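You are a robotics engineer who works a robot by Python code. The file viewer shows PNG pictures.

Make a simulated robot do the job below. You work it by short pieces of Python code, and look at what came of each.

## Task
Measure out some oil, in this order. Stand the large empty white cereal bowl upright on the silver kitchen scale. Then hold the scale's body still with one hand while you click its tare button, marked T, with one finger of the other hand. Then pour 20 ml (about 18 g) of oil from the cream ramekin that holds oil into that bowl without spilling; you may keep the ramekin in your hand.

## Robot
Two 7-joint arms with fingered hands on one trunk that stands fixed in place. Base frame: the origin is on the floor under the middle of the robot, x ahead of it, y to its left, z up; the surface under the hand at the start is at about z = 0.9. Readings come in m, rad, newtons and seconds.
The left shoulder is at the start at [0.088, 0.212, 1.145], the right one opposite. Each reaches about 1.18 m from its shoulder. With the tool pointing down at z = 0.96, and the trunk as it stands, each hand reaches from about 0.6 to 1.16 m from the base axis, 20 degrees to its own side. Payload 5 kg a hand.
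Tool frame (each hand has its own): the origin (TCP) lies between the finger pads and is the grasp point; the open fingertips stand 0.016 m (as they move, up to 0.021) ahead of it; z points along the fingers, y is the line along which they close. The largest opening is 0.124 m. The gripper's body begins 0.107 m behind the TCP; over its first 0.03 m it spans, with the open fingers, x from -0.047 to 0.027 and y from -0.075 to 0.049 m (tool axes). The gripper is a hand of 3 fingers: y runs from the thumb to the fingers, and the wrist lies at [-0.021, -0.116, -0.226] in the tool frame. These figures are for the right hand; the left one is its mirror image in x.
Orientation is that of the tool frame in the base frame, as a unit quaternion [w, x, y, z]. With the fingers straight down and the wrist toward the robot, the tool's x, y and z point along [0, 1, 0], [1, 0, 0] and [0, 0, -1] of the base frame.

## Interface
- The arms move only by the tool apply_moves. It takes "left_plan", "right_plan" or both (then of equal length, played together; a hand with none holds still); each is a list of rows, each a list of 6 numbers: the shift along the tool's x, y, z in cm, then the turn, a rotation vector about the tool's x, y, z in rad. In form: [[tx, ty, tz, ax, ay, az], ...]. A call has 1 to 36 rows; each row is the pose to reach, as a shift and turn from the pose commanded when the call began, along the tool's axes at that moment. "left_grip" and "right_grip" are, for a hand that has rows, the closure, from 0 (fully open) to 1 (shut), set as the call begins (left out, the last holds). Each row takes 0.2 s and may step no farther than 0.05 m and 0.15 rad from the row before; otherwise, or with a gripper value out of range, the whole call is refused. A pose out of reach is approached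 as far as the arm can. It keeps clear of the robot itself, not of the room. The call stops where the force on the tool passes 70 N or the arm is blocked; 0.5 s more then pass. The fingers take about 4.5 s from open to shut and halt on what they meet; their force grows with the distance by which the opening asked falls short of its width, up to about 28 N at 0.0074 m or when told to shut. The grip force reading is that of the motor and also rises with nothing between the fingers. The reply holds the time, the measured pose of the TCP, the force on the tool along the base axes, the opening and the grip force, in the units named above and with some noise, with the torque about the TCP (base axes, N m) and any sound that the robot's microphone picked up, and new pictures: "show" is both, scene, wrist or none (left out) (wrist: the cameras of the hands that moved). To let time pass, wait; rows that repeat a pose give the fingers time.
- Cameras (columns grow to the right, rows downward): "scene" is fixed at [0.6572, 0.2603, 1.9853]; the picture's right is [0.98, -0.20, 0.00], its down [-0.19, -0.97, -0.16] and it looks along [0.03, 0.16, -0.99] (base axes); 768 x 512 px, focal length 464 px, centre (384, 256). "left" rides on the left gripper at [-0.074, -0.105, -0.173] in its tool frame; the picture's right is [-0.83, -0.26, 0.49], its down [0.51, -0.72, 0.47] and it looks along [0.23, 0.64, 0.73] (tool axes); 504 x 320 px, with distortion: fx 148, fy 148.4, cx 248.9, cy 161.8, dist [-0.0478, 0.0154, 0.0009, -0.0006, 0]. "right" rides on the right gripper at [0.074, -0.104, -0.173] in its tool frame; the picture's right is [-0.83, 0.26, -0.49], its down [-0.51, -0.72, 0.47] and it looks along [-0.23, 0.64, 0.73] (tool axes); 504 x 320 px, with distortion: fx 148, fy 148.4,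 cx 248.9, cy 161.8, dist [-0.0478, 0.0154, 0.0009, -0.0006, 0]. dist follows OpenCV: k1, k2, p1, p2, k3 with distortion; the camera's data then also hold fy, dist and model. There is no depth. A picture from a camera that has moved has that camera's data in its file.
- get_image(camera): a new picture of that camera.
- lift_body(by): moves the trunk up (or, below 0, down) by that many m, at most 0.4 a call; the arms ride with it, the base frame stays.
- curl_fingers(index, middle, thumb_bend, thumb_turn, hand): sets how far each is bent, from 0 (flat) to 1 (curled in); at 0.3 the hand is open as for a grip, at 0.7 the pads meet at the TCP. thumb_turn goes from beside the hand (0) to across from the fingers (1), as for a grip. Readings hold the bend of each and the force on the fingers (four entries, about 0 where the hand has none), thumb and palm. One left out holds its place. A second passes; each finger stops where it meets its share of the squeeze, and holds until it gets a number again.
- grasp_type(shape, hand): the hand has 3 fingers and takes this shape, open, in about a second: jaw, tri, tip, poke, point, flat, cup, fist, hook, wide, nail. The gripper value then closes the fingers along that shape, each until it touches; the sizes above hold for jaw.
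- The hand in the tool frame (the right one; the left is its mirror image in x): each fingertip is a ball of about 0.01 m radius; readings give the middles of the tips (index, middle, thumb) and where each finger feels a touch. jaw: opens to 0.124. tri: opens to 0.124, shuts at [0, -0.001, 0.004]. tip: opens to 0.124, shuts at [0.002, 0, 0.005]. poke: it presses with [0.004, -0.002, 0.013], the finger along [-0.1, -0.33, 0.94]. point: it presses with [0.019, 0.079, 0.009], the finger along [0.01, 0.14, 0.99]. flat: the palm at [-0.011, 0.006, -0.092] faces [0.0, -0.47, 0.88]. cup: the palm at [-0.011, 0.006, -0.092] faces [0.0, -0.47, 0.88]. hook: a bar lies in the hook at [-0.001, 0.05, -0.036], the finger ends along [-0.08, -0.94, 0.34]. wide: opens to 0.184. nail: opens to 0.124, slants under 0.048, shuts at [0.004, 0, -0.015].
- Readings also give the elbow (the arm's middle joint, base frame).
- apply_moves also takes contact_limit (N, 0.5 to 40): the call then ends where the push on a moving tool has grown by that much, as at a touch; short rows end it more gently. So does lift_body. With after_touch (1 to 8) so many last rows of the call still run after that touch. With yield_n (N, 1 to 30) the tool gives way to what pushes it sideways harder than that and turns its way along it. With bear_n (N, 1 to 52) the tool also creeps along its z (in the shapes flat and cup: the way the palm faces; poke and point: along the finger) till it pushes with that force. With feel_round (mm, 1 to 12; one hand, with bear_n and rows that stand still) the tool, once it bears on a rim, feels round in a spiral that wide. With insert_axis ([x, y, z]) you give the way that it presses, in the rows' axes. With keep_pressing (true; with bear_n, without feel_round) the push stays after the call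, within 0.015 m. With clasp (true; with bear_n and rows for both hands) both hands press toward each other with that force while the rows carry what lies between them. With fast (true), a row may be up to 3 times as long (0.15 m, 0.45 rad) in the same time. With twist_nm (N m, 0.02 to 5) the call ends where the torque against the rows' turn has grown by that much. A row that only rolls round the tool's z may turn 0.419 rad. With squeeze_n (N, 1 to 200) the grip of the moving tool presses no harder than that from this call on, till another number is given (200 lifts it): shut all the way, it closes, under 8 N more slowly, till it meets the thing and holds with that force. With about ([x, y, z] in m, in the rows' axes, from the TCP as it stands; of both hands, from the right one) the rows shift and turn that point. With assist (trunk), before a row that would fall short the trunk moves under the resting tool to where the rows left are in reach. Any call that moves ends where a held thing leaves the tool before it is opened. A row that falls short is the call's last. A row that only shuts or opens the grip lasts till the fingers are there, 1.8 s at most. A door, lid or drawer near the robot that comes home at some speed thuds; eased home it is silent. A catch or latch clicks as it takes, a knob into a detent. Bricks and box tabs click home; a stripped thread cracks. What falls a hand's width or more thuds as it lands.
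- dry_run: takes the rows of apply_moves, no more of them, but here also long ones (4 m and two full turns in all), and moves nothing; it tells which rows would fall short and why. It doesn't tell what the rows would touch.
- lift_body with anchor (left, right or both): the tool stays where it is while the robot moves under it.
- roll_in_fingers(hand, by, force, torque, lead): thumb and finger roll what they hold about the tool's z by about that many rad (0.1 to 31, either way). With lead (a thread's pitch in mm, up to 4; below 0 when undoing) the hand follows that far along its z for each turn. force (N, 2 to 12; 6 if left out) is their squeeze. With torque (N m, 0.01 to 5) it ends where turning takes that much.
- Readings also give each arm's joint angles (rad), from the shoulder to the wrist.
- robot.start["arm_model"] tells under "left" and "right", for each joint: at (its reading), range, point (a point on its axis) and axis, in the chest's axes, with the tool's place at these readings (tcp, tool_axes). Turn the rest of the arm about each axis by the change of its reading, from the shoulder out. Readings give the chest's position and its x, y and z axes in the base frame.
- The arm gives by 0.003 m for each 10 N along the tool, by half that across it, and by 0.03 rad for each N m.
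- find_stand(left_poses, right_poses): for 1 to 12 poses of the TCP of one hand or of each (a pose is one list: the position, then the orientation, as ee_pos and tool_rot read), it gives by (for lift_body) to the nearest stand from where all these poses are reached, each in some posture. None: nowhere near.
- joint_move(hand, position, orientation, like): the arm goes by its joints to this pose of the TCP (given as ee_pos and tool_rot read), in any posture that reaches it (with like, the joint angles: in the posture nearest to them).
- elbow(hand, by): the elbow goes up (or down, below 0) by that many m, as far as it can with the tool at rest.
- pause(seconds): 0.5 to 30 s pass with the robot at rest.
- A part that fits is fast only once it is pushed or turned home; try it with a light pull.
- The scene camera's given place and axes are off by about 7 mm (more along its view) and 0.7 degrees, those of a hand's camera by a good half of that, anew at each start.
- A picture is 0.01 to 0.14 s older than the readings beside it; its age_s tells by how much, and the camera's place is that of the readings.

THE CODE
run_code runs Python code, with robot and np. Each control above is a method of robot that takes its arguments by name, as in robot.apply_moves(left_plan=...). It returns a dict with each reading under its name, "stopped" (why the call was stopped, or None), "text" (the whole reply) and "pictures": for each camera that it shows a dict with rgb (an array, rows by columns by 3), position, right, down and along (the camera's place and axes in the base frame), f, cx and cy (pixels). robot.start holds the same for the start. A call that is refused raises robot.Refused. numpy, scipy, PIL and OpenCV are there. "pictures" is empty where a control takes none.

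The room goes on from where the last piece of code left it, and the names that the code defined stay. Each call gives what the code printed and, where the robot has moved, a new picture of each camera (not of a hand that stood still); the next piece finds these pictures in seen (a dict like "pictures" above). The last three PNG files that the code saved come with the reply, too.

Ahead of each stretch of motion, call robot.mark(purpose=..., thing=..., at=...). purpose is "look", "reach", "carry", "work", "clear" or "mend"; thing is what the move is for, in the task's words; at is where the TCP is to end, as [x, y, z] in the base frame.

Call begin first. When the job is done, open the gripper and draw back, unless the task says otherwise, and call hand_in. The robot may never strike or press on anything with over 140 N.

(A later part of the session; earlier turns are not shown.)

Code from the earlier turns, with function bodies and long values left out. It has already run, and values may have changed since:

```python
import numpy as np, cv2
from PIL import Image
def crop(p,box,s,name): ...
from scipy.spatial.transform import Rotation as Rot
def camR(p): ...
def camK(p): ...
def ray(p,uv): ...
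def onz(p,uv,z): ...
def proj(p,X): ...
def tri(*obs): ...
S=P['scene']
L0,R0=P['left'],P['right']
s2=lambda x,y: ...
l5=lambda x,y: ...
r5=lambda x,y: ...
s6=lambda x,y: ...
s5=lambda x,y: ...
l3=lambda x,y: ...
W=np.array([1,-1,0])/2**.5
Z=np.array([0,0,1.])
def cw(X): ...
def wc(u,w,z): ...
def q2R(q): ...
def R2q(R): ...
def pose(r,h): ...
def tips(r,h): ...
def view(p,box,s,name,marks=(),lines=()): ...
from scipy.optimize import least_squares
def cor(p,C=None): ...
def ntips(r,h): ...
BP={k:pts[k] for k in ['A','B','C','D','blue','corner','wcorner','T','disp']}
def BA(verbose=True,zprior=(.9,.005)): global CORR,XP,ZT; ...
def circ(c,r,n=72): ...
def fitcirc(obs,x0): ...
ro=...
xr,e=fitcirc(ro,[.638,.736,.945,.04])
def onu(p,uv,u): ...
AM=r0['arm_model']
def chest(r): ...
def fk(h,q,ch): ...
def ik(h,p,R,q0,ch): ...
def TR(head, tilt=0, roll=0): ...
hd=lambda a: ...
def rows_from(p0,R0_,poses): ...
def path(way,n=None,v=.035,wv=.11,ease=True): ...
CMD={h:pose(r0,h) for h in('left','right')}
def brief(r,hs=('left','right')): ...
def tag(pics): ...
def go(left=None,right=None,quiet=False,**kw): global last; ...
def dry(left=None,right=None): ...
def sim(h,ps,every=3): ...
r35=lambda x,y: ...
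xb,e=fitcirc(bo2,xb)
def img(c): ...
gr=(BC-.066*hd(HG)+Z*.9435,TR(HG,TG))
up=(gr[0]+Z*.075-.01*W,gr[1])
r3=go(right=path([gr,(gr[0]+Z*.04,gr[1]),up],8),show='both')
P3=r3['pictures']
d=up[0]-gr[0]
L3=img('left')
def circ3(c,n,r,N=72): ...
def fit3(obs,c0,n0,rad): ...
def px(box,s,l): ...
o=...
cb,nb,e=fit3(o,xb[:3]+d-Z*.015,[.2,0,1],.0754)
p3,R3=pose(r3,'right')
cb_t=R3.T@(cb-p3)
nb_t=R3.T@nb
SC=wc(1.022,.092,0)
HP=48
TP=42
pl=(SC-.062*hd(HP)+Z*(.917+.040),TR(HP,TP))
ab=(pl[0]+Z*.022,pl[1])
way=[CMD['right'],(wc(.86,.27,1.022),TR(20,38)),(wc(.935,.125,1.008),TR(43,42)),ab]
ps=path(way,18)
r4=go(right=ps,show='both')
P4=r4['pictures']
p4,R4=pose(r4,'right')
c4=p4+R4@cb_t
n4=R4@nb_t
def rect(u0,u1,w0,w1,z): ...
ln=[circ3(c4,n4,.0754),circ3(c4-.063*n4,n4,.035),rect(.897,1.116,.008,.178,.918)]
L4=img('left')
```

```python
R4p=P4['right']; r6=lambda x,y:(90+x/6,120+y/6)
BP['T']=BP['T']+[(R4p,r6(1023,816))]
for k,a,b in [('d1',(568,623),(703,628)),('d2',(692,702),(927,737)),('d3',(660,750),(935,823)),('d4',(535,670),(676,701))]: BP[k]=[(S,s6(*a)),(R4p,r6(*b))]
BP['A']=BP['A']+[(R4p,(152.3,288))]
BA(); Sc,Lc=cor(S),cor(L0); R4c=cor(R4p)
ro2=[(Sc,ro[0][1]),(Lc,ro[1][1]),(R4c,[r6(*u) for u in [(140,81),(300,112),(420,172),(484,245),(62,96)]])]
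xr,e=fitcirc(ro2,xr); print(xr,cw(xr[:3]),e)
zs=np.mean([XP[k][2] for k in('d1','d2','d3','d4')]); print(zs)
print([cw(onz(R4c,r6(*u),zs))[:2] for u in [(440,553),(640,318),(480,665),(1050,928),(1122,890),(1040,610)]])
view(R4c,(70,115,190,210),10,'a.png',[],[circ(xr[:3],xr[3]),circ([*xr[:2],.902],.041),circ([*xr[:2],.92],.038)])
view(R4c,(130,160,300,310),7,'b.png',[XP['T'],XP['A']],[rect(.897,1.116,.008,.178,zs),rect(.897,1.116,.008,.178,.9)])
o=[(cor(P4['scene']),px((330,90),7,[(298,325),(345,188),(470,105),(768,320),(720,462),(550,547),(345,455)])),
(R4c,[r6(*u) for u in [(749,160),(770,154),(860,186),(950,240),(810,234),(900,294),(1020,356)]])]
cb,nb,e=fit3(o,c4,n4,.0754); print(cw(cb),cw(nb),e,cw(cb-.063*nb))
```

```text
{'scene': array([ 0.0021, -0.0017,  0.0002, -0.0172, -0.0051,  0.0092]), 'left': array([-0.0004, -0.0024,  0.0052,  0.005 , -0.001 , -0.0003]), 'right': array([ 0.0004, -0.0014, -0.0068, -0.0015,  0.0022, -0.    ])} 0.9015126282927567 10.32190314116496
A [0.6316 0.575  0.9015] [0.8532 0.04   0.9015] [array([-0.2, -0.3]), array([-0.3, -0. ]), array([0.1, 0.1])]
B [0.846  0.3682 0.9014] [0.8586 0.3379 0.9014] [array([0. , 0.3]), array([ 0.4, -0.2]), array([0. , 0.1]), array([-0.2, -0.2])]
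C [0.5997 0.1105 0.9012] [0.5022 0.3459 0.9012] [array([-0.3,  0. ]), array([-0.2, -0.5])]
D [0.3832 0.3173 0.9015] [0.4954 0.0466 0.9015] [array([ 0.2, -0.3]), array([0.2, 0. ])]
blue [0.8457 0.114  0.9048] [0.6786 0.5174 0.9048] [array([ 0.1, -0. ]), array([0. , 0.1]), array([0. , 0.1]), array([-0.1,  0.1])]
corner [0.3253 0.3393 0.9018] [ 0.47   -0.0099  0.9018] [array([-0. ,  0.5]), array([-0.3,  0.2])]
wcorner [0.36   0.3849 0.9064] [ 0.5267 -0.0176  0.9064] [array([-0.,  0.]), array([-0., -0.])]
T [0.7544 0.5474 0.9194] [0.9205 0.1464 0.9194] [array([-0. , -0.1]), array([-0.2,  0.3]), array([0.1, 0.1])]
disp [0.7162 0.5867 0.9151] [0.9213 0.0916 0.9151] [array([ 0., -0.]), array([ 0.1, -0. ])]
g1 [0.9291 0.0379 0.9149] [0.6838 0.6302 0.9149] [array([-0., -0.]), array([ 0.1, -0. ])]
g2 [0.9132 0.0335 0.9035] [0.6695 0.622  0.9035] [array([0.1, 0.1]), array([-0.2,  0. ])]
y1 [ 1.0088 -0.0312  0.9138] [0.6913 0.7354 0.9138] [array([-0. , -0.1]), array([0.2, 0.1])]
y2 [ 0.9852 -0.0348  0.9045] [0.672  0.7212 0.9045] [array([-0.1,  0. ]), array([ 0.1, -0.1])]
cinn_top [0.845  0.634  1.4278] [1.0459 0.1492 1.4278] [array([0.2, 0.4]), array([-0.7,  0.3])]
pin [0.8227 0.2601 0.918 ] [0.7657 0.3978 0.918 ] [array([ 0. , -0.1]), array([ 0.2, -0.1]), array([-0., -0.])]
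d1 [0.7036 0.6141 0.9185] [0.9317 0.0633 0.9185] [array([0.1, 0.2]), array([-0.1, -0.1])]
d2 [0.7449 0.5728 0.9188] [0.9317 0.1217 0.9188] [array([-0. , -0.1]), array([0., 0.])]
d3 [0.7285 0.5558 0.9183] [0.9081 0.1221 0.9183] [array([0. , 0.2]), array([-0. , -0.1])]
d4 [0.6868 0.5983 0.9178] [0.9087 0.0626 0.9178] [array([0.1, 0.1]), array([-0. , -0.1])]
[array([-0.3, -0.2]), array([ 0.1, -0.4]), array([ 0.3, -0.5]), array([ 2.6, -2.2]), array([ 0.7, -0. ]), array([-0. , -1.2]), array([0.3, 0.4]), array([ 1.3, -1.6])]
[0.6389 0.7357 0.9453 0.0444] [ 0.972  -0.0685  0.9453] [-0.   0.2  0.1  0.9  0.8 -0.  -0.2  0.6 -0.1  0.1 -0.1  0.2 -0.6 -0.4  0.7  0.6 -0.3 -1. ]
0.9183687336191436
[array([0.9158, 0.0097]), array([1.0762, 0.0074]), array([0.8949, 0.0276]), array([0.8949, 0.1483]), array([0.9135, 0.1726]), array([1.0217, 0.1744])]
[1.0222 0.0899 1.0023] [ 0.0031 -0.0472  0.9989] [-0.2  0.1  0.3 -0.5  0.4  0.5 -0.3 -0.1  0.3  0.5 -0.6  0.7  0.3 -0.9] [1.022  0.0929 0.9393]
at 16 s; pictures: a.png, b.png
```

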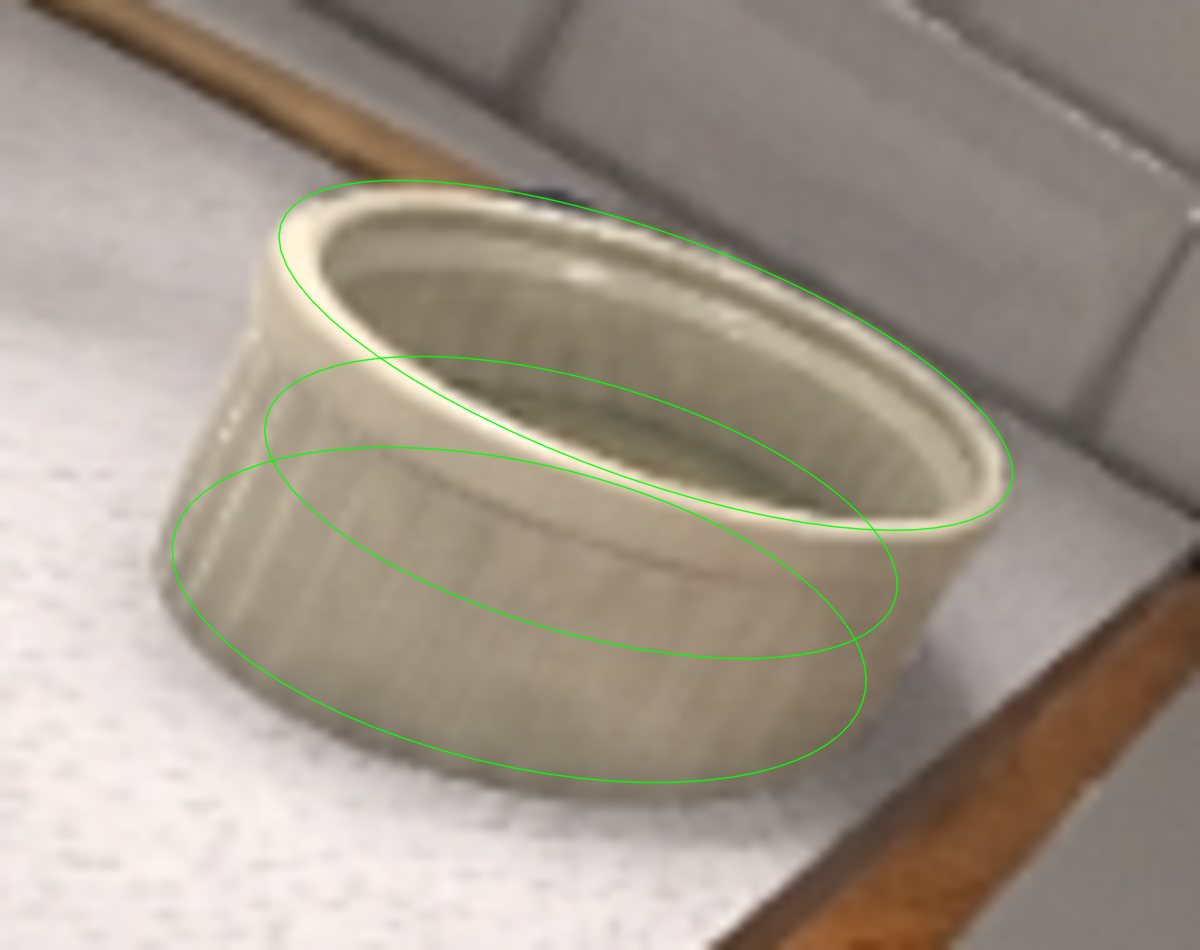

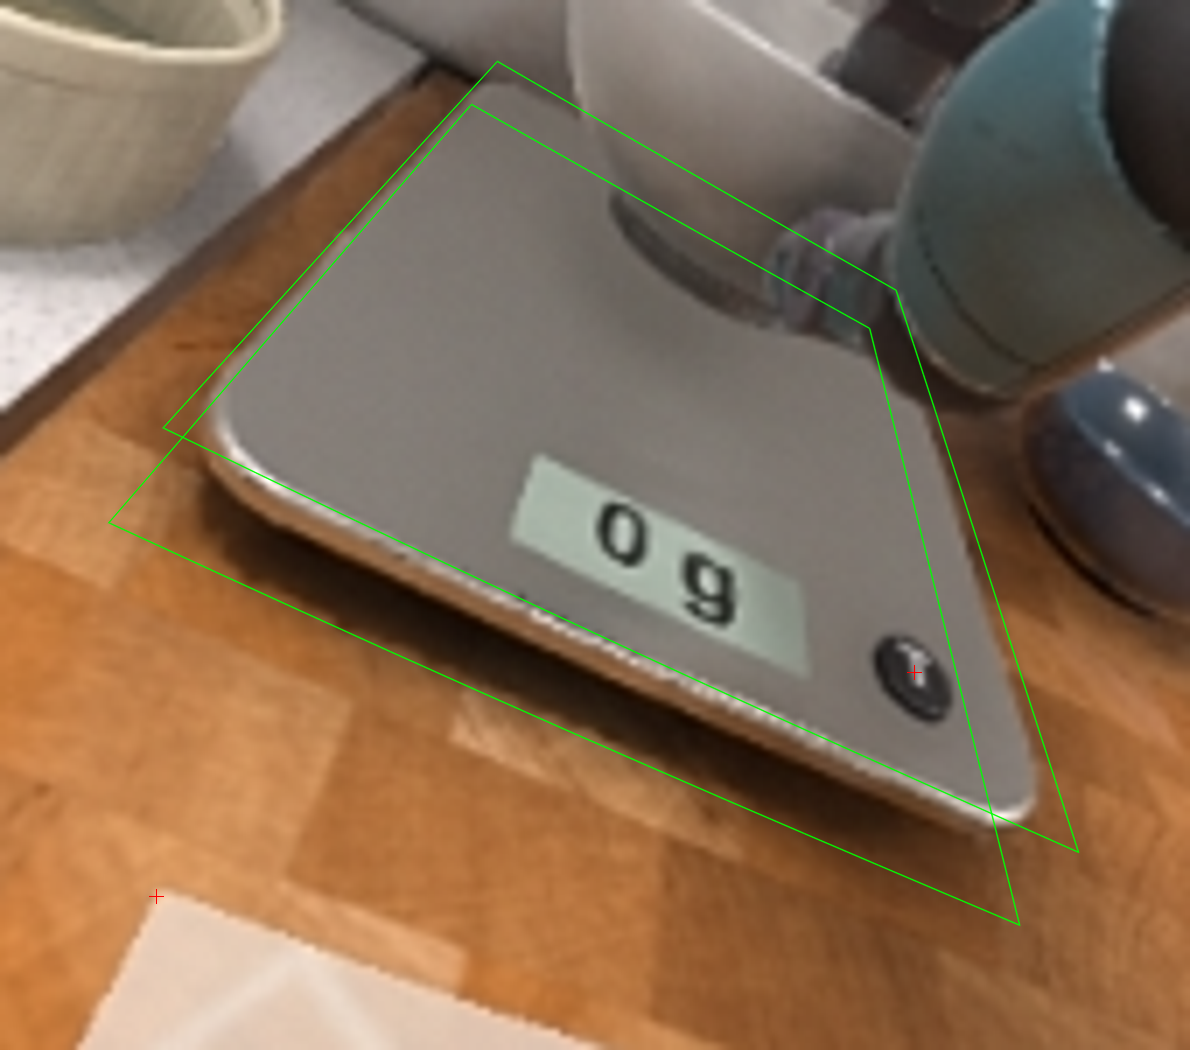

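```python
Rp=TR(HP,TP,2.2); p=CMD['right'][0]
robot.mark(purpose='carry',thing='large empty white cereal bowl',at=[float(v) for v in p-Z*.022])
ps=[(p-Z*dz,TR(HP,TP,2.2*min(1,dz/.014))) for dz in (.004,.008,.012,.015,.017,.0185,.020,.021,.022,.023,.024,.025)]
r5=go(right=ps,contact_limit=3,show='both')
view(cor(r5['pictures']['right']),(130,120,310,300),6,'a.png')
```

```text
right err uwz [-0.0012  0.0025  0.0043] [ 0.0007 -0.0037  0.001 ]
t 18.4 stopped stopped in row 10 (right hand): the force on the tool changed by as much as was asked; the commanded pose now lies on the row's line, as far along as the tool got
right uwz [0.9589 0.0978 0.9583] {'ee_pos': [0.7472, 0.6089, 0.9583], 'tool_rot': [0.113, 0.34, 0.869, 0.342], 'force': [0.6, 1.1, -1.9], 'ft_torque': [-0.08, 0.03, 0.0], 'gripper_width': 0.0053, 'grasp_force': 27.8, 'shape': 'jaw', 'bend': [0.7, 0.68, 0.71, 1.0], 'finger forces': [17.5, 9.7, 0.1, 0.0, 29.2, 0.0], 'fingertips': [[0.0062, 0.0102, 0.0037], [-0.017, 0.0139, 0.0045], [-0.0008, -0.0088, 0.0023]], 'touch': [[0.0085, 0.0047, 0.0022], [-0.018, 0.0076, 0.0008], [-0.0009, -0.0021, 0.0023]], 'joint angles': [1.986, -0.344, -1.604, 1.105, 0.112, -0.623, 1.426], 'elbow': [0.5172, -0.0152, 1.0748]}
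{"right joints allow a turn about the tool's z of": [0.349, -0.873], 'trunk travel left (down, up)': [-0.338, 0.225], 'chest position': [0.0711, 0.0007, 1.1587], 'chest axes': [[0.8376, 0.0, -0.5463], [0.0, 1.0, 0.0], [0.5463, 0.0, 0.8376]], 'stopped in row 10 (right hand)': "the force on the tool changed by as much as was asked; the commanded pose now lies on the row's line, as far along as the tool got"}
at 18 s; pictures: scene, right, a.png
```

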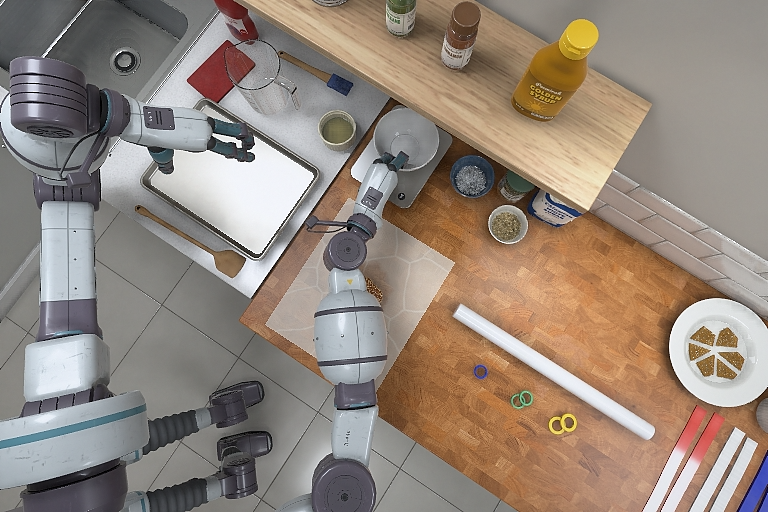

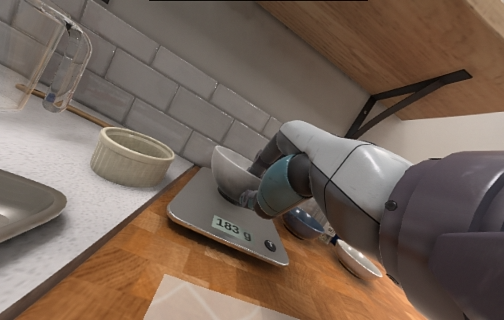

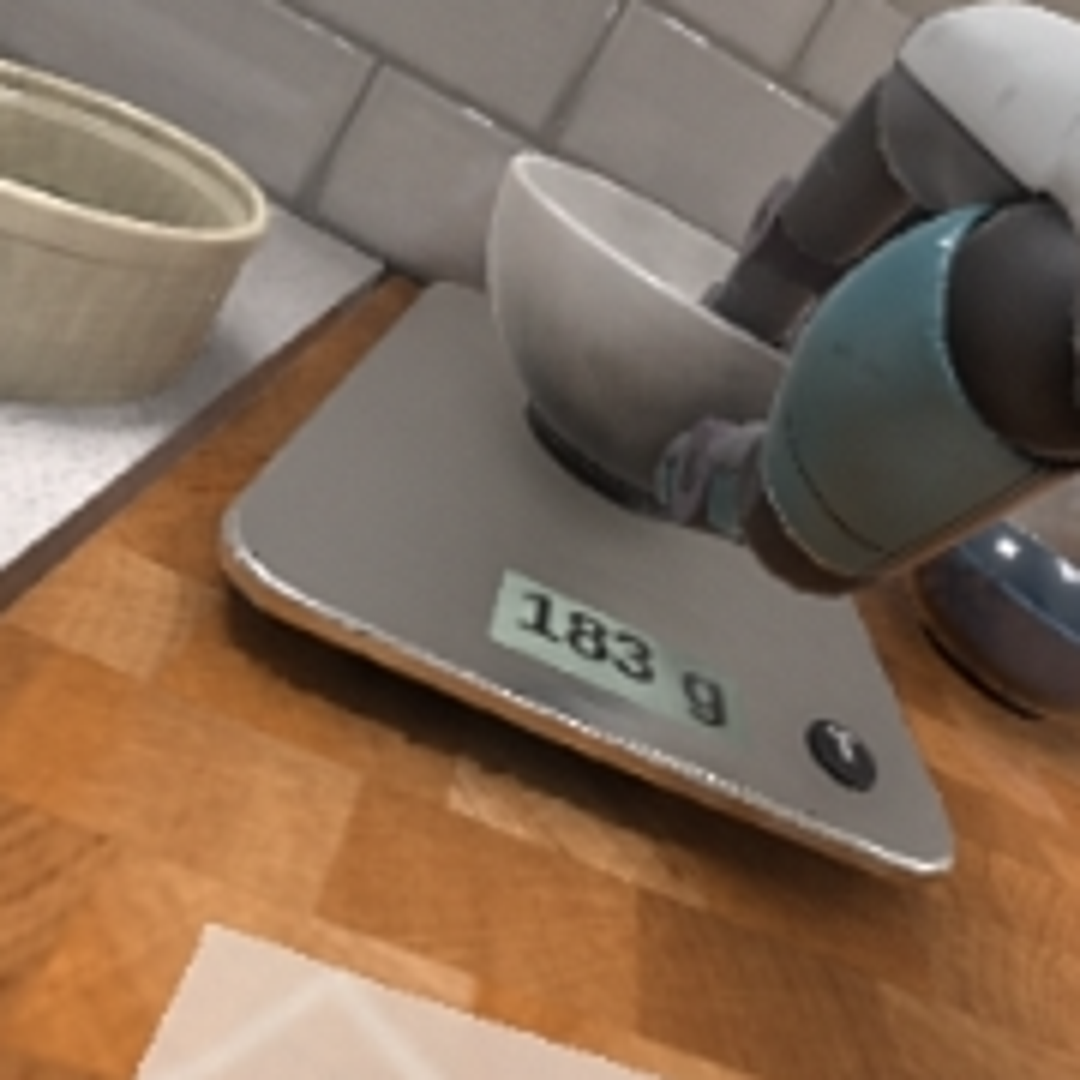

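```python
TB=XP['T'].copy(); PK=np.array([0.004,-0.002,0.013])
RT=TR(66,24,6); pT=lambda dz:(TB+Z*dz-RT@PK,RT)
print('finger dir',cw(RT@[-.1,-.33,.94]))
p,Rn=CMD['right']
wayR=[(p,Rn),(p+wc(-.013,0,.03),TR(48,36,2)),(p+wc(-.035,.012,.048),TR(53,30,4)),pT(.06)]
psR=path(wayR,11); sim('right',psR+[pT(0)])
RH=TR(90,0,-40); print(RH)
pH=(wc(.905,.018,.9145)-RH@[-.002,0,.004],RH); preH=(pH[0]-.06*RH[:,2],RH)
psL=path([CMD['left'],preH],18); sim('left',psL+[pH])
dry(right=psR+[psR[-1]]*19+[pT(0)],left=[CMD['left']]*11+psL+[pH,pH])
print('cams',cw(pH[0]+RH@[-.074,-.105,-.173]),cw(pT(0)[0]+RT@[.074,-.104,-.173]))
```

```text
finger dir [ 0.0739 -0.033  -0.998 ]
0 [ 2.   -0.34 -1.61  1.11  0.14 -0.63  1.41] 0.0 elbow [0.356 0.382 1.08 ] wrist [0.723 0.135 1.053]
3 [ 2.15 -0.31 -1.63  1.16  0.52 -0.63  1.23] 0.0 elbow [0.355 0.398 1.144] wrist [0.719 0.147 1.12 ]
6 [ 2.24 -0.25 -1.69  1.16  0.98 -0.48  0.91] 0.0 elbow [0.341 0.424 1.185] wrist [0.722 0.201 1.149]
9 [ 2.18 -0.24 -1.61  1.04  1.47 -0.48  0.29] 0.0 elbow [0.339 0.431 1.159] wrist [0.746 0.254 1.148]
11 [ 2.1  -0.24 -1.65  1.02  1.46 -0.43  0.24] 0.0 elbow [0.34  0.428 1.122] wrist [0.748 0.259 1.087]
[[-0.766   0.      0.6428]
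 [ 0.      1.     -0.    ]
 [-0.6428 -0.     -0.766 ]]
0 [ 0.3   1.29  1.29  2.05  1.57 -1.95  0.23] 0.0 elbow [ 0.531 -0.433  1.048] wrist [ 0.652 -0.236  1.426]
3 [ 0.28  1.22  1.26  2.1   1.45 -1.86  0.39] 0.0 elbow [ 0.518 -0.434  1.019] wrist [ 0.652 -0.227  1.386]
6 [ 0.25  1.12  1.16  2.2   1.21 -1.72  0.7 ] 0.0 elbow [ 0.495 -0.434  0.974] wrist [ 0.652 -0.199  1.315]
9 [ 0.24  1.05  1.    2.26  0.93 -1.63  1.09] 0.0 elbow [ 0.479 -0.43   0.942] wrist [ 0.653 -0.157  1.245]
12 [ 0.28  1.03  0.76  2.28  0.64 -1.61  1.52] 0.0 elbow [ 0.481 -0.417  0.924] wrist [ 0.662 -0.103  1.178]
15 [ 0.38  1.02  0.53  2.24  0.44 -1.65  1.86] 0.0 elbow [ 0.495 -0.395  0.912] wrist [ 0.675 -0.054  1.13 ]
18 [ 0.47  1.01  0.32  2.14  0.33 -1.59  1.96] 0.0 elbow [ 0.508 -0.372  0.899] wrist [ 0.706 -0.017  1.075]
every row is in reach
left fingertips at the last pose, as now bent (base frame): [[0.658, 0.698, 0.919], [0.639, 0.698, 0.902], [0.649, 0.555, 0.915]]
right fingertips at the last pose, as now bent (base frame): [[0.756, 0.557, 0.933], [0.779, 0.549, 0.932], [0.754, 0.536, 0.926]]
cams [0.7893 0.0508 1.0964] [0.7427 0.1544 1.0544]
at 18 s; pictures: scene
```

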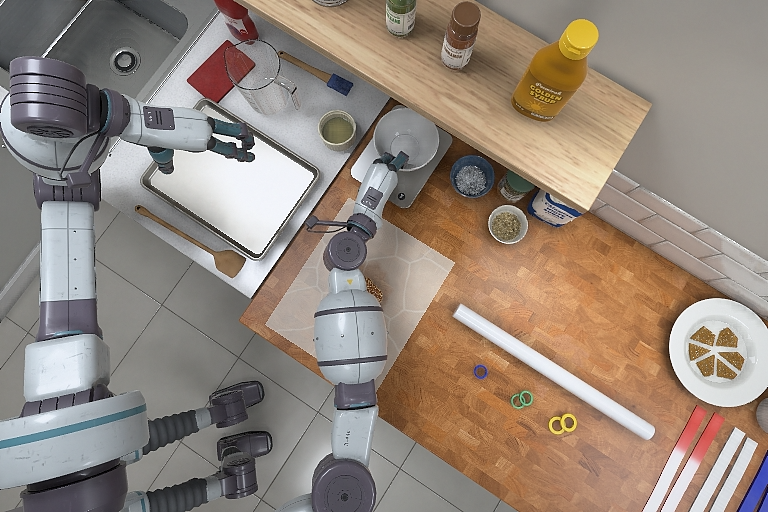

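```python
F=lambda p:[float(v) for v in p]
robot.mark(purpose='clear',thing='large empty white cereal bowl',at=F(pT(.06)[0]))
r=go(right=[CMD['right']],right_grip=.76,show='wrist')
view(cor(r['pictures']['right']),(130,120,310,300),5,'a.png')
if r['right_gripper_width']>.024 and max(r['right_finger forces'])<1:
    r6_=go(right=psR,show='both'); P6=r6_['pictures']
    view(cor(P6['scene']),(310,90,470,230),6,'b.png',[],[circ(wc(1.022,.093,.981),.0754)])
    view(cor(P6['right']),(60,100,320,300),5,'c.png',[TB],[circ(wc(1.022,.093,.981),.0754)])
```

```text
right err uwz [ 0.0004 -0.0015 -0.0009] [0. 0. 0.]
t 20.6 stopped None
right uwz [0.9593 0.0963 0.9574] {'ee_pos': [0.7464, 0.6102, 0.9574], 'tool_rot': [0.113, 0.34, 0.869, 0.342], 'force': [0.6, -0.2, 0.2], 'mean force': [-0.05, -0.24, -0.23], 'ft_torque': [0.02, 0.02, -0.01], 'gripper_width': 0.0296, 'grasp_force': 0.1, 'shape': 'jaw', 'bend': [0.61, 0.6, 0.61, 1.0], 'finger forces': [0.1, 0.0, 0.0, 0.1, 0.1, 0.0], 'fingertips': [[0.0082, 0.0238, 0.0048], [-0.0158, 0.0245, 0.0033], [0.0002, -0.0258, 0.0043]], 'joint angles': [1.984, -0.344, -1.604, 1.105, 0.108, -0.621, 1.426], 'elbow': [0.5196, -0.0181, 1.0747]}
{"right joints allow a turn about the tool's z of": [0.349, -0.873], 'trunk travel left (down, up)': [-0.338, 0.225], 'chest position': [0.0711, 0.0007, 1.1587], 'chest axes': [[0.8376, 0.0, -0.5463], [0.0, 1.0, 0.0], [0.5463, 0.0, 0.8376]]}
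right err uwz [ 0.0013 -0.0016  0.0002] [-0.0013  0.001  -0.0025]
t 23.4 stopped None
right uwz [0.9204 0.151  0.9918] {'ee_pos': [0.7576, 0.5441, 0.9918], 'tool_rot': [-0.007, 0.215, 0.953, 0.213], 'force': [-0.1, -0.1, -0.2], 'ft_torque': [-0.01, -0.01, -0.01], 'gripper_width': 0.0296, 'grasp_force': 0.0, 'shape': 'jaw', 'bend': [0.61, 0.6, 0.61, 1.0], 'finger forces': [0.0, 0.1, 0.0, 0.0, 0.1, 0.0], 'fingertips': [[0.0082, 0.0238, 0.0048], [-0.0158, 0.0245, 0.0033], [0.0002, -0.0258, 0.0043]], 'joint angles': [2.152, -0.243, -1.566, 1.023, 1.471, -0.513, 0.232], 'elbow': [0.5434, -0.0619, 1.1439]}
{"right joints allow a turn about the tool's z of": [0.0, 0.0], 'trunk travel left (down, up)': [-0.338, 0.225], 'chest position': [0.0714, 0.0004, 1.1547], 'chest axes': [[0.8365, 0.0, -0.548], [0.0, 1.0, 0.0001], [0.548, -0.0001, 0.8365]]}
at 23 s; pictures: scene, right, a.png, b.png, c.png
```

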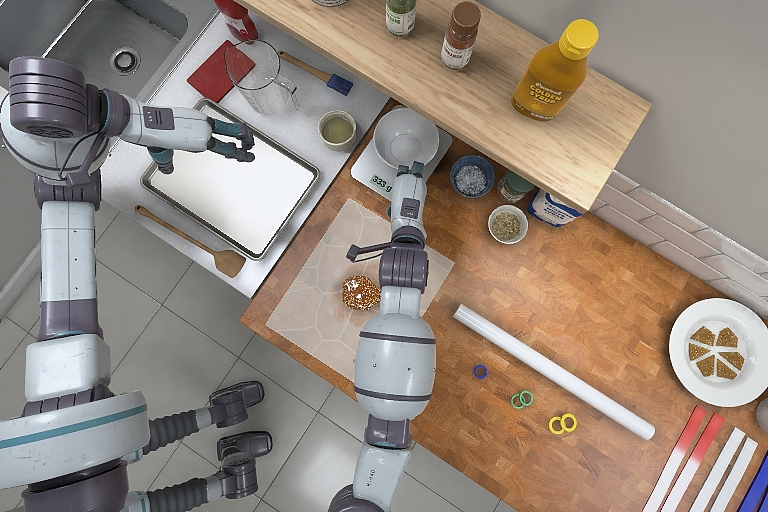

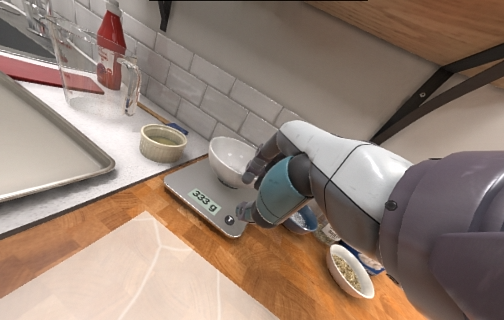

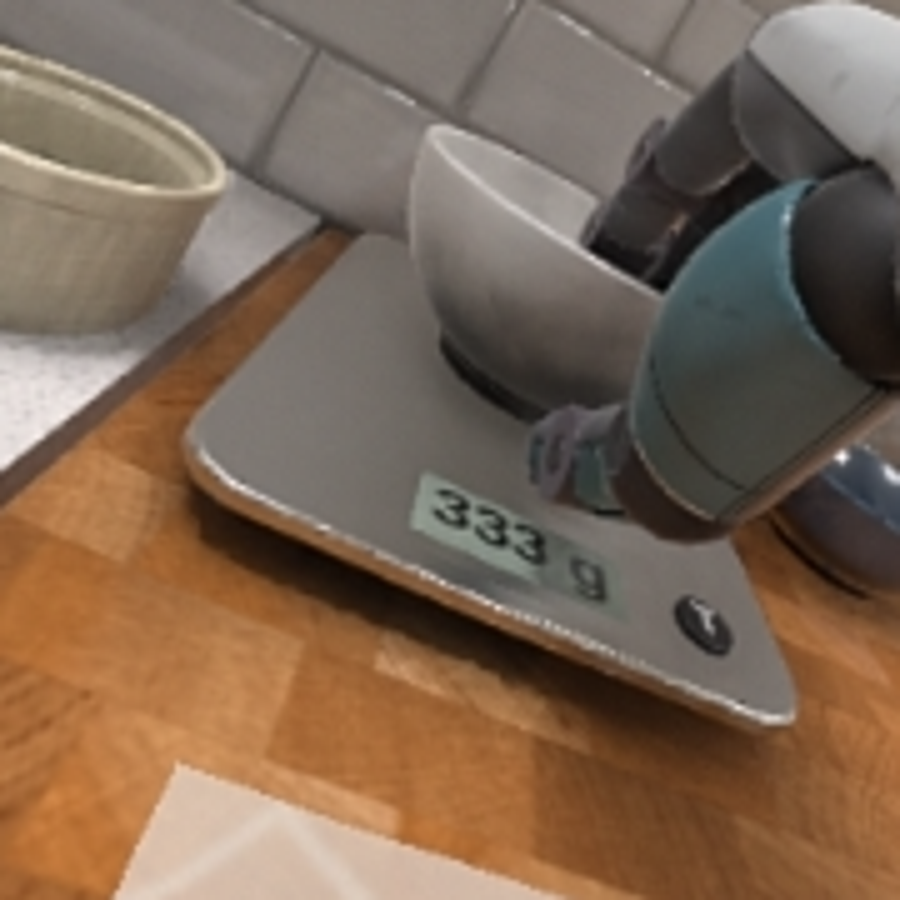

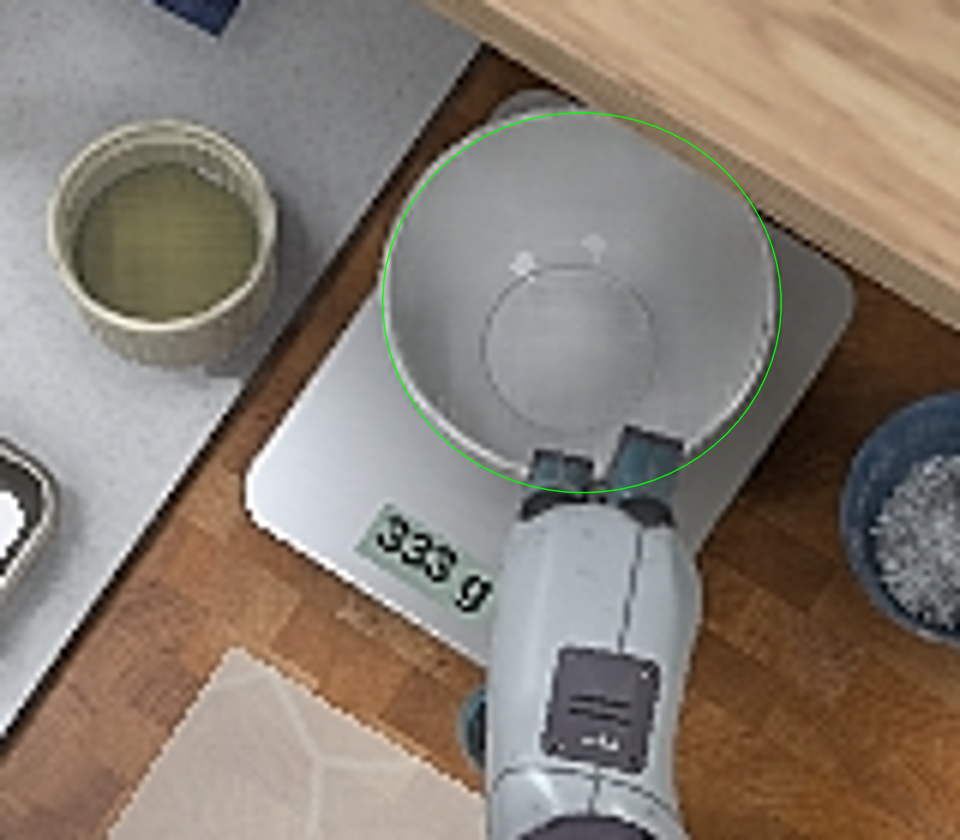

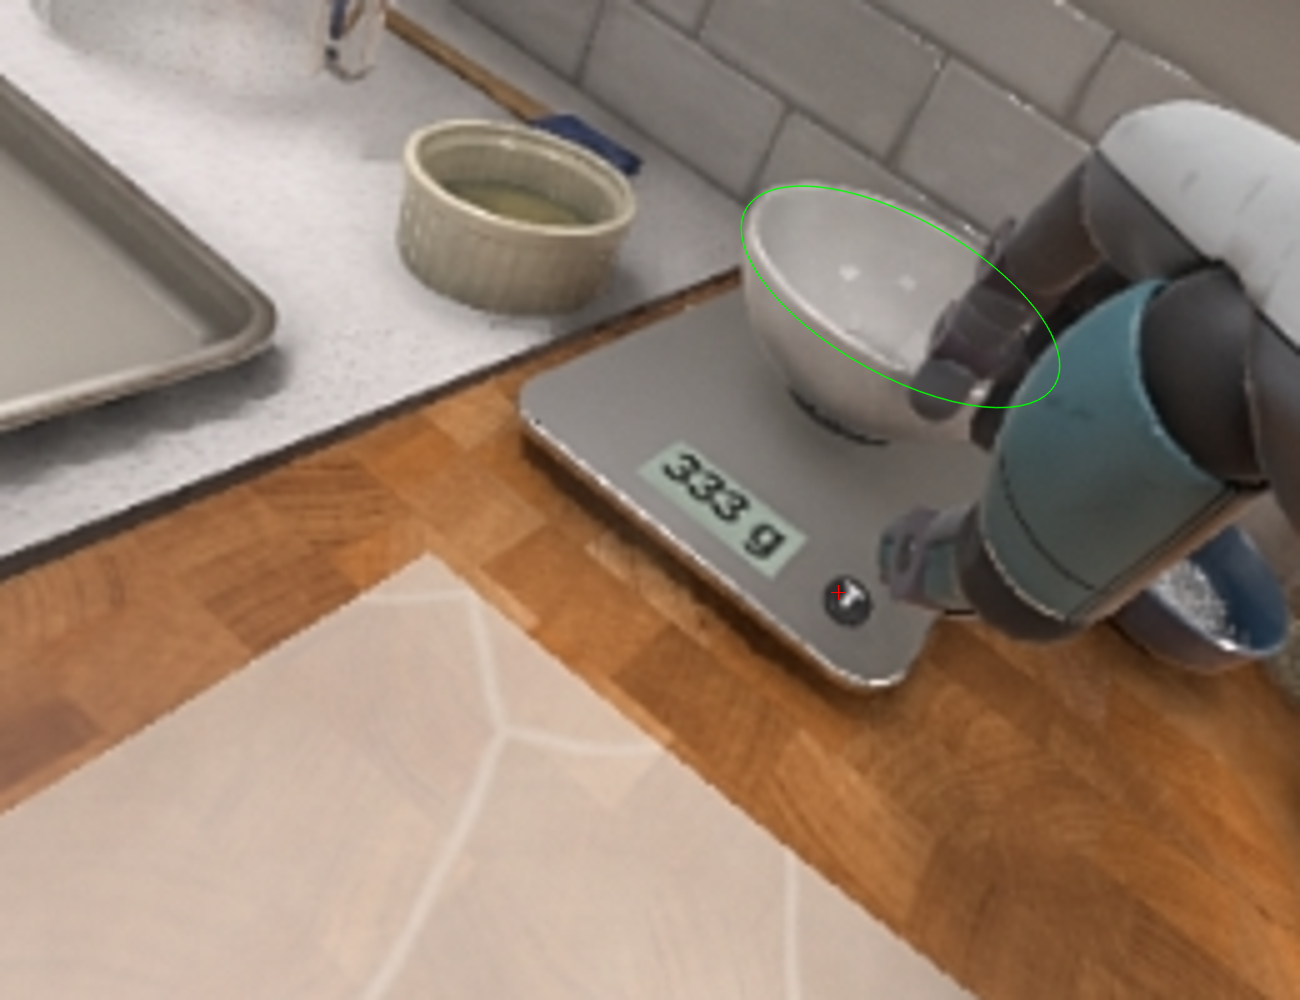

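```python
robot.mark(purpose='reach',thing="scale's tare button",at=F(pT(0)[0]))
r=robot.grasp_type(shape='poke',hand='right'); brief(r,['right'])
robot.mark(purpose='reach',thing="silver kitchen scale's body",at=F(pH[0]))
r=robot.grasp_type(shape='tip',hand='left'); brief(r,['left']); last=r
midH=(preH[0]+wc(-.025,-.018,.05),TR(78,0,-34))
psL=path([CMD['left'],midH],17)
r7=go(left=psL,left_grip=.57,show='both'); P7=r7['pictures']
R7=img('right'); view(cor(R7),(0,0,320,260),4,'a.png',tips(r7,'left'))
```

```text
t 25.0 stopped None
right uwz [0.9204 0.1513 0.9917] {'ee_pos': [0.7578, 0.5439, 0.9917], 'tool_rot': [-0.006, 0.215, 0.953, 0.213], 'force': [0.6, -0.9, -0.4], 'ft_torque': [0.01, -0.02, 0.03], 'gripper_width': 0.0001, 'grasp_force': 0.0, 'shape': 'poke', 'bend': [0.7, 0.9, 1.0, 0.92], 'finger forces': [0.1, 0.1, 0.0, 0.0, 0.0, 0.0], 'fingertips': [[0.0033, 0.0046, 0.0045], [-0.013, -0.0035, -0.051], [0.0149, 0.0005, -0.0441]], 'joint angles': [2.154, -0.241, -1.567, 1.023, 1.471, -0.511, 0.234], 'elbow': [0.5457, -0.0641, 1.1457]}
{'trunk travel left (down, up)': [-0.338, 0.225], 'chest position': [0.0716, 0.0004, 1.1547], 'chest axes': [[0.8364, 0.0, -0.5481], [0.0, 1.0, 0.0001], [0.5481, -0.0001, 0.8364]]}
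t 25.9 stopped None
left uwz [ 0.7188 -0.139   1.2032] {'ee_pos': [0.41, 0.6066, 1.2032], 'tool_rot': [0.0, 0.706, 0.708, 0.001], 'force': [1.2, -0.2, 1.2], 'ft_torque': [-0.02, 0.0, 0.0], 'gripper_width': 0.116, 'grasp_force': 0.1, 'shape': 'tip', 'bend': [0.31, 0.92, 0.3, 0.97], 'finger forces': [0.1, 0.0, 0.0, 0.0, 0.0, 0.0], 'fingertips': [[-0.0014, 0.0704, 0.0029], [0.0131, -0.0027, -0.0546], [-0.0007, -0.0719, 0.0021]], 'joint angles': [0.3, 1.297, 1.3, 2.039, 1.581, -1.962, 0.22], 'elbow': [0.0718, 0.6808, 1.0479]}
{'trunk travel left (down, up)': [-0.338, 0.225], 'chest position': [0.0715, 0.0005, 1.1547], 'chest axes': [[0.8364, 0.0, -0.5481], [0.0, 1.0, 0.0], [0.5481, 0.0, 0.8364]]}
left err uwz [-0.03   -0.0254  0.0475] [ 0.1235  0.0942 -0.3088]
t 29.9 stopped stopped in row 14 (left hand): the arm was blocked (forearm on something outside); the commanded pose is now the measured one
left uwz [ 0.8198 -0.0556  1.0597] {'ee_pos': [0.5404, 0.619, 1.0597], 'tool_rot': [0.231, 0.261, 0.937, -0.021], 'force': [-0.5, -0.1, 0.3], 'ft_torque': [0.05, 0.01, 0.01], 'gripper_width': 0.0538, 'grasp_force': 0.0, 'shape': 'tip', 'bend': [0.52, 0.93, 0.52, 1.0], 'finger forces': [0.0, 0.1, 0.0, 0.0, 0.1, 0.0], 'fingertips': [[-0.0004, 0.0354, 0.0055], [0.0126, -0.0034, -0.0575], [-0.0009, -0.0377, 0.0031]], 'joint angles': [0.154, 1.124, 0.993, 2.246, 0.913, -1.614, 1.314], 'elbow': [0.03, 0.6564, 0.9729]}
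{"left joints allow a turn about the tool's z of": [4.189, -1.047], 'the left forearm leant on something, up to 65 N': '', 'trunk travel left (down, up)': [-0.338, 0.225], 'chest position': [0.0717, -0.0006, 1.1569], 'chest axes': [[0.8372, 0.0003, -0.5468], [0.0, 1.0, 0.0006], [0.5468, -0.0005, 0.8372]], 'hardest press of base, trunk or arm so far': '58 N', 'stops so far': 1, 'stopped in row 14 (left hand)': 'the arm was blocked (forearm on something outside); the commanded pose is now the measured one'}
at 30 s; hardest press of base, trunk or arm so far: 58 N; pictures: scene, right, left, a.png
```

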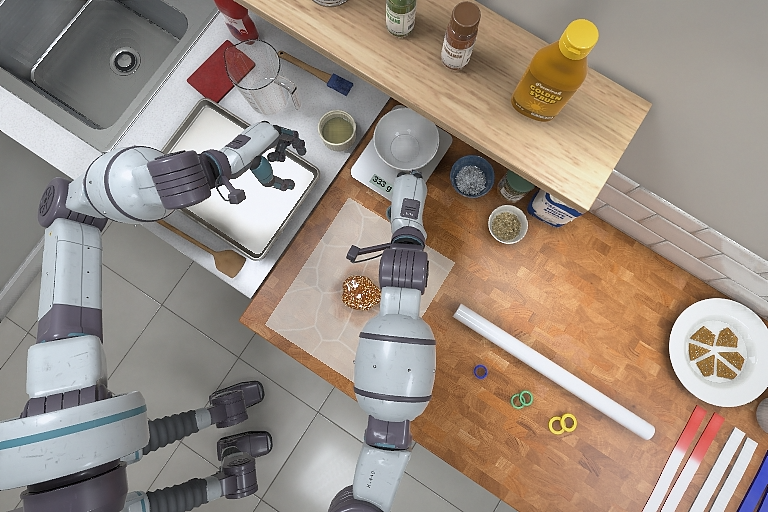

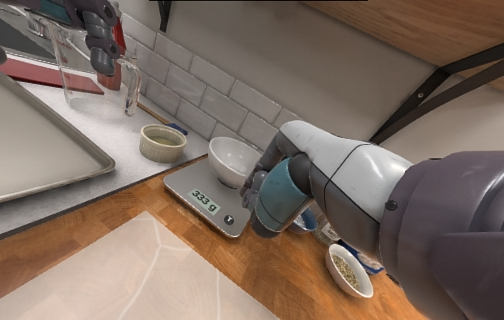

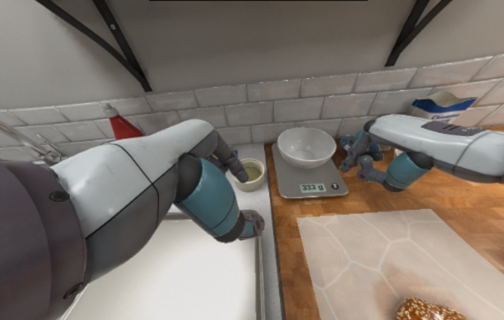

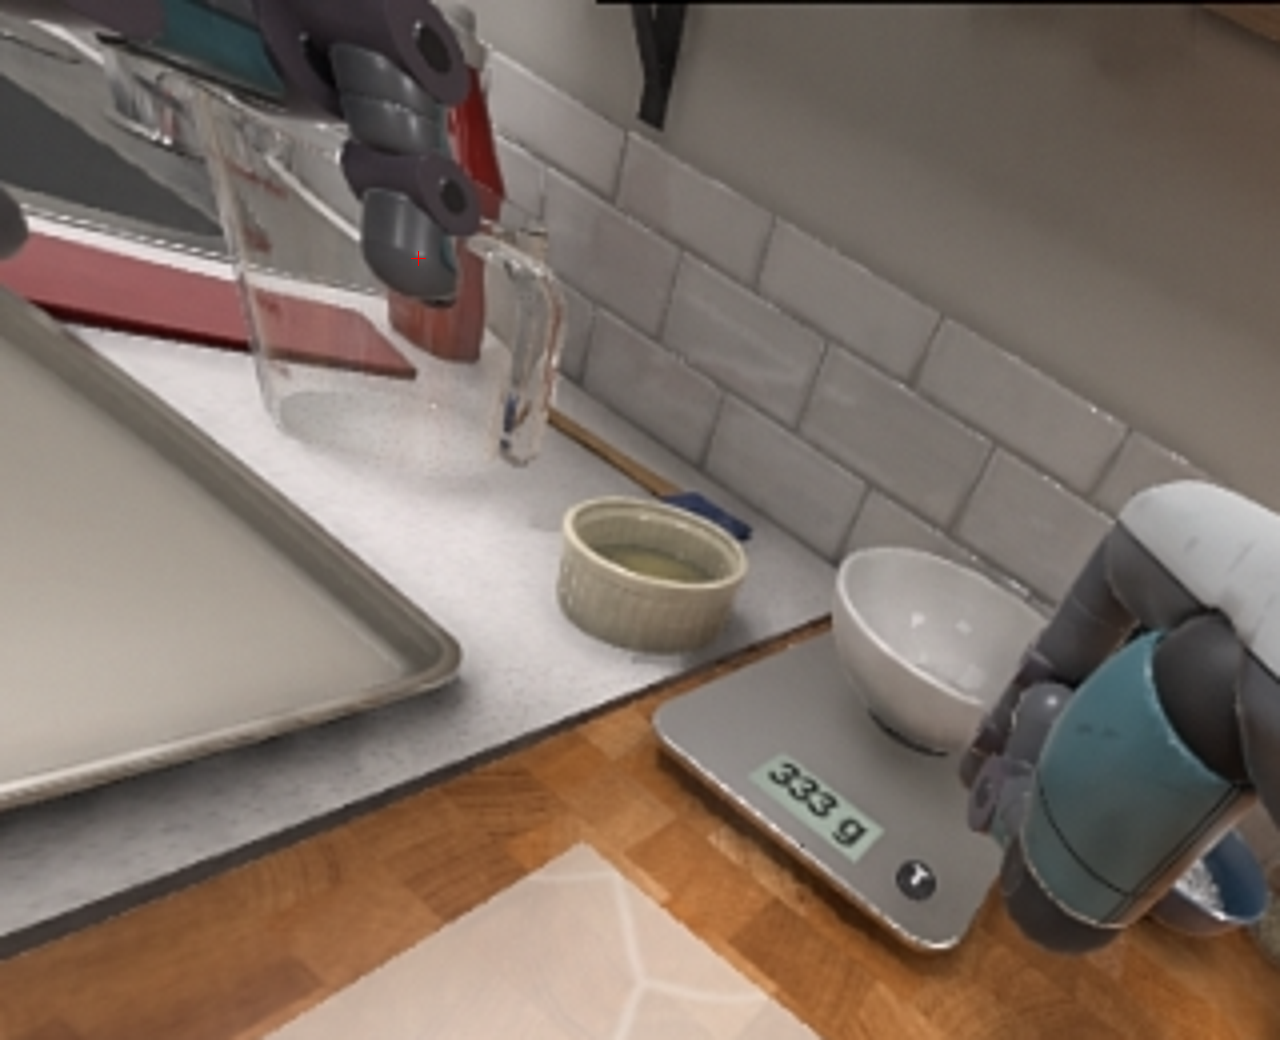

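```python
print(r7['text'][-700:])
def ik_el(h,p,R,q0,ch,ze):
    rg=np.array(AM[h]['range']);q0=np.clip(q0,rg[:,0]+1e-3,rg[:,1]-1e-3)
    def f(q):
        a,B,J,_=fk(h,q,ch); return np.concatenate([(a-p)*100,Rot.from_matrix(B@R.T).as_rotvec()*30,[(J[3,2]-ze)*20],(q-q0)*.03])
    s=least_squares(f,q0,bounds=(rg[:,0],rg[:,1])); return s.x,np.linalg.norm(s.fun[:3])/100
def simq(h,ps,q,every=3):
    ch=chest(last)
    for i,(p,R) in enumerate(ps):
        q,e1,e2=ik(h,p,R,q,ch); J=fk(h,q,ch)[2]
        if i%every==0 or i==len(ps)-1: print('  ',i,q.round(2),round(e1,4),'elbow',cw(J[3]).round(3),'wrist',cw(J[5]).round(3))
    return q
ch=chest(last); q=np.array(last['left_joint angles'])
RC=np.array([xr[0],xr[1],0])
gR=(RC+Z*.925,TR(50,0,-8)); pour=(wc(1.02,.07,1.015),TR(50,0,46))
for ze in (1.05,1.12,1.18,1.24,1.3):
    q,e=ik_el('left',*CMD['left'],q,ch,ze); print(ze,q.round(2),e,cw(fk('left',q,ch)[2][3]))
    if ze>1.15:
        q2=simq('left',path([CMD['left'],preH,pH],12),q,20)
        q2=simq('left',path([pH,preH,(gR[0]+Z*.06,gR[1]),gR],12),q2,20)
        q2=simq('left',path([gR,(gR[0]+Z*.09,gR[1]),pour],12),q2,6)
d_=np.abs(P7['scene']['rgb'].astype(int)-P6['scene']['rgb']).max(2); Image.fromarray(np.clip(d_*4,0,255).astype('uint8')).save('a.png')
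view(cor(P7['left']),(210,100,400,250),7,'b.png',[TB]+list(tips(r7,'right')),[rect(.895,1.115,.008,.177,.918),circ(xr[:3],xr[3]),circ(wc(1.022,.093,.981),.0754)])
```

```text
, 0.0, 0.0]
right_fingertips: [[0.0046, 0.0012, 0.0041], [-0.0126, -0.0039, -0.0561], [0.0095, -0.0045, -0.0481]]
right_joint angles: [2.15, -0.241, -1.567, 1.023, 1.47, -0.511, 0.234]
right_elbow: [0.5423, -0.061, 1.1456]
left joints allow a turn about the tool's z of: [4.189, -1.047]
the left forearm leant on something, up to 65 N
trunk travel left (down, up): [-0.338, 0.225]
chest position: [0.0717, -0.0006, 1.1569]
chest axes: [[0.8372, 0.0003, -0.5468], [0.0, 1.0, 0.0006], [0.5468, -0.0005, 0.8372]]
hardest press of base, trunk or arm so far: 58 N
stops so far: 1
stopped in row 14 (left hand): the arm was blocked (forearm on something outside); the commanded pose is now the measured one
1.05 [-0.3   1.2   1.31  2.25  0.99 -1.44  1.43] 3.059244660985138e-07 [ 0.4637 -0.4836  1.05  ]
1.12 [-0.77  1.22  1.65  2.25  1.04 -1.29  1.53] 1.142946981961565e-07 [ 0.4465 -0.5044  1.12  ]
1.18 [-1.14  1.19  1.92  2.25  1.08 -1.16  1.6 ] 4.29260099876382e-08 [ 0.4329 -0.5112  1.18  ]
   0 [-1.14  1.19  1.91  2.25  1.06 -1.16  1.62] 0.0 elbow [ 0.434 -0.511  1.18 ] wrist [ 0.662 -0.136  1.24 ]
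   11 [-1.15  1.5   1.56  2.14  0.56 -1.32  2.52] 0.0 elbow [ 0.551 -0.426  1.146] wrist [ 0.706 -0.017  1.075]
   0 [-1.15  1.48  1.56  2.16  0.57 -1.32  2.51] 0.0 elbow [ 0.546 -0.431  1.147] wrist [ 0.702 -0.021  1.082]
   11 [-1.13  1.48  1.69  1.76  1.07 -1.11  1.15] 0.0 elbow [ 0.546 -0.431  1.152] wrist [ 0.852 -0.111  1.145]
   0 [-1.12  1.48  1.7   1.76  1.08 -1.13  1.14] 0.0 elbow [ 0.546 -0.431  1.152] wrist [ 0.852 -0.111  1.155]
   6 [-1.01  1.76  1.78  1.65  0.86 -1.69  0.91] 0.0 elbow [ 0.627 -0.327  1.152] wrist [0.874 0.031 1.235]
   11 [-0.96  2.15  1.6   1.31  0.61 -1.92  0.69] 0.0 elbow [ 0.687 -0.15   1.158] wrist [0.918 0.227 1.187]
1.24 [-1.15  1.19  1.92  2.25  1.08 -1.16  1.61] 0.000436643987040731 [ 0.4319 -0.5115  1.1823]
   0 [-1.15  1.19  1.92  2.25  1.07 -1.16  1.63] 0.0 elbow [ 0.433 -0.511  1.182] wrist [ 0.662 -0.136  1.24 ]
   11 [-1.15  1.5   1.56  2.14  0.56 -1.32  2.52] 0.0 elbow [ 0.551 -0.426  1.146] wrist [ 0.706 -0.017  1.075]
   0 [-1.15  1.48  1.56  2.16  0.57 -1.32  2.51] 0.0 elbow [ 0.546 -0.431  1.147] wrist [ 0.702 -0.021  1.082]
   11 [-1.13  1.48  1.69  1.76  1.07 -1.11  1.15] 0.0 elbow [ 0.546 -0.431  1.152] wrist [ 0.852 -0.111  1.145]
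   0 [-1.12  1.48  1.7   1.76  1.08 -1.13  1.14] 0.0 elbow [ 0.546 -0.431  1.152] wrist [ 0.852 -0.111  1.155]
   6 [-1.01  1.76  1.78  1.65  0.86 -1.69  0.91] 0.0 elbow [ 0.627 -0.327  1.152] wrist [0.874 0.031 1.235]
   11 [-0.96  2.15  1.6   1.31  0.61 -1.92  0.69] 0.0 elbow [ 0.687 -0.15   1.158] wrist [0.918 0.227 1.187]
1.3 [-1.15  1.18  1.92  2.25  1.08 -1.16  1.6 ] 0.0008894996117655306 [ 0.4313 -0.5118  1.1824]
   0 [-1.15  1.19  1.92  2.25  1.07 -1.16  1.63] 0.0 elbow [ 0.433 -0.511  1.182] wrist [ 0.662 -0.136  1.24 ]
   11 [-1.15  1.5   1.56  2.14  0.56 -1.32  2.52] 0.0 elbow [ 0.551 -0.426  1.146] wrist [ 0.706 -0.017  1.075]
   0 [-1.15  1.48  1.56  2.16  0.57 -1.32  2.51] 0.0 elbow [ 0.546 -0.431  1.147] wrist [ 0.702 -0.021  1.082]
   11 [-1.13  1.48  1.69  1.76  1.07 -1.11  1.15] 0.0 elbow [ 0.546 -0.431  1.152] wrist [ 0.852 -0.111  1.145]
   0 [-1.12  1.48  1.7   1.76  1.08 -1.13  1.14] 0.0 elbow [ 0.546 -0.431  1.152] wrist [ 0.852 -0.111  1.155]
   6 [-1.01  1.76  1.78  1.65  0.86 -1.69  0.91] 0.0 elbow [ 0.627 -0.327  1.152] wrist [0.874 0.031 1.235]
   11 [-0.96  2.15  1.6   1.31  0.61 -1.92  0.69] 0.0 elbow [ 0.687 -0.15   1.158] wrist [0.918 0.227 1.187]
at 30 s; hardest press of base, trunk or arm so far: 58 N; pictures: a.png, b.png
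```

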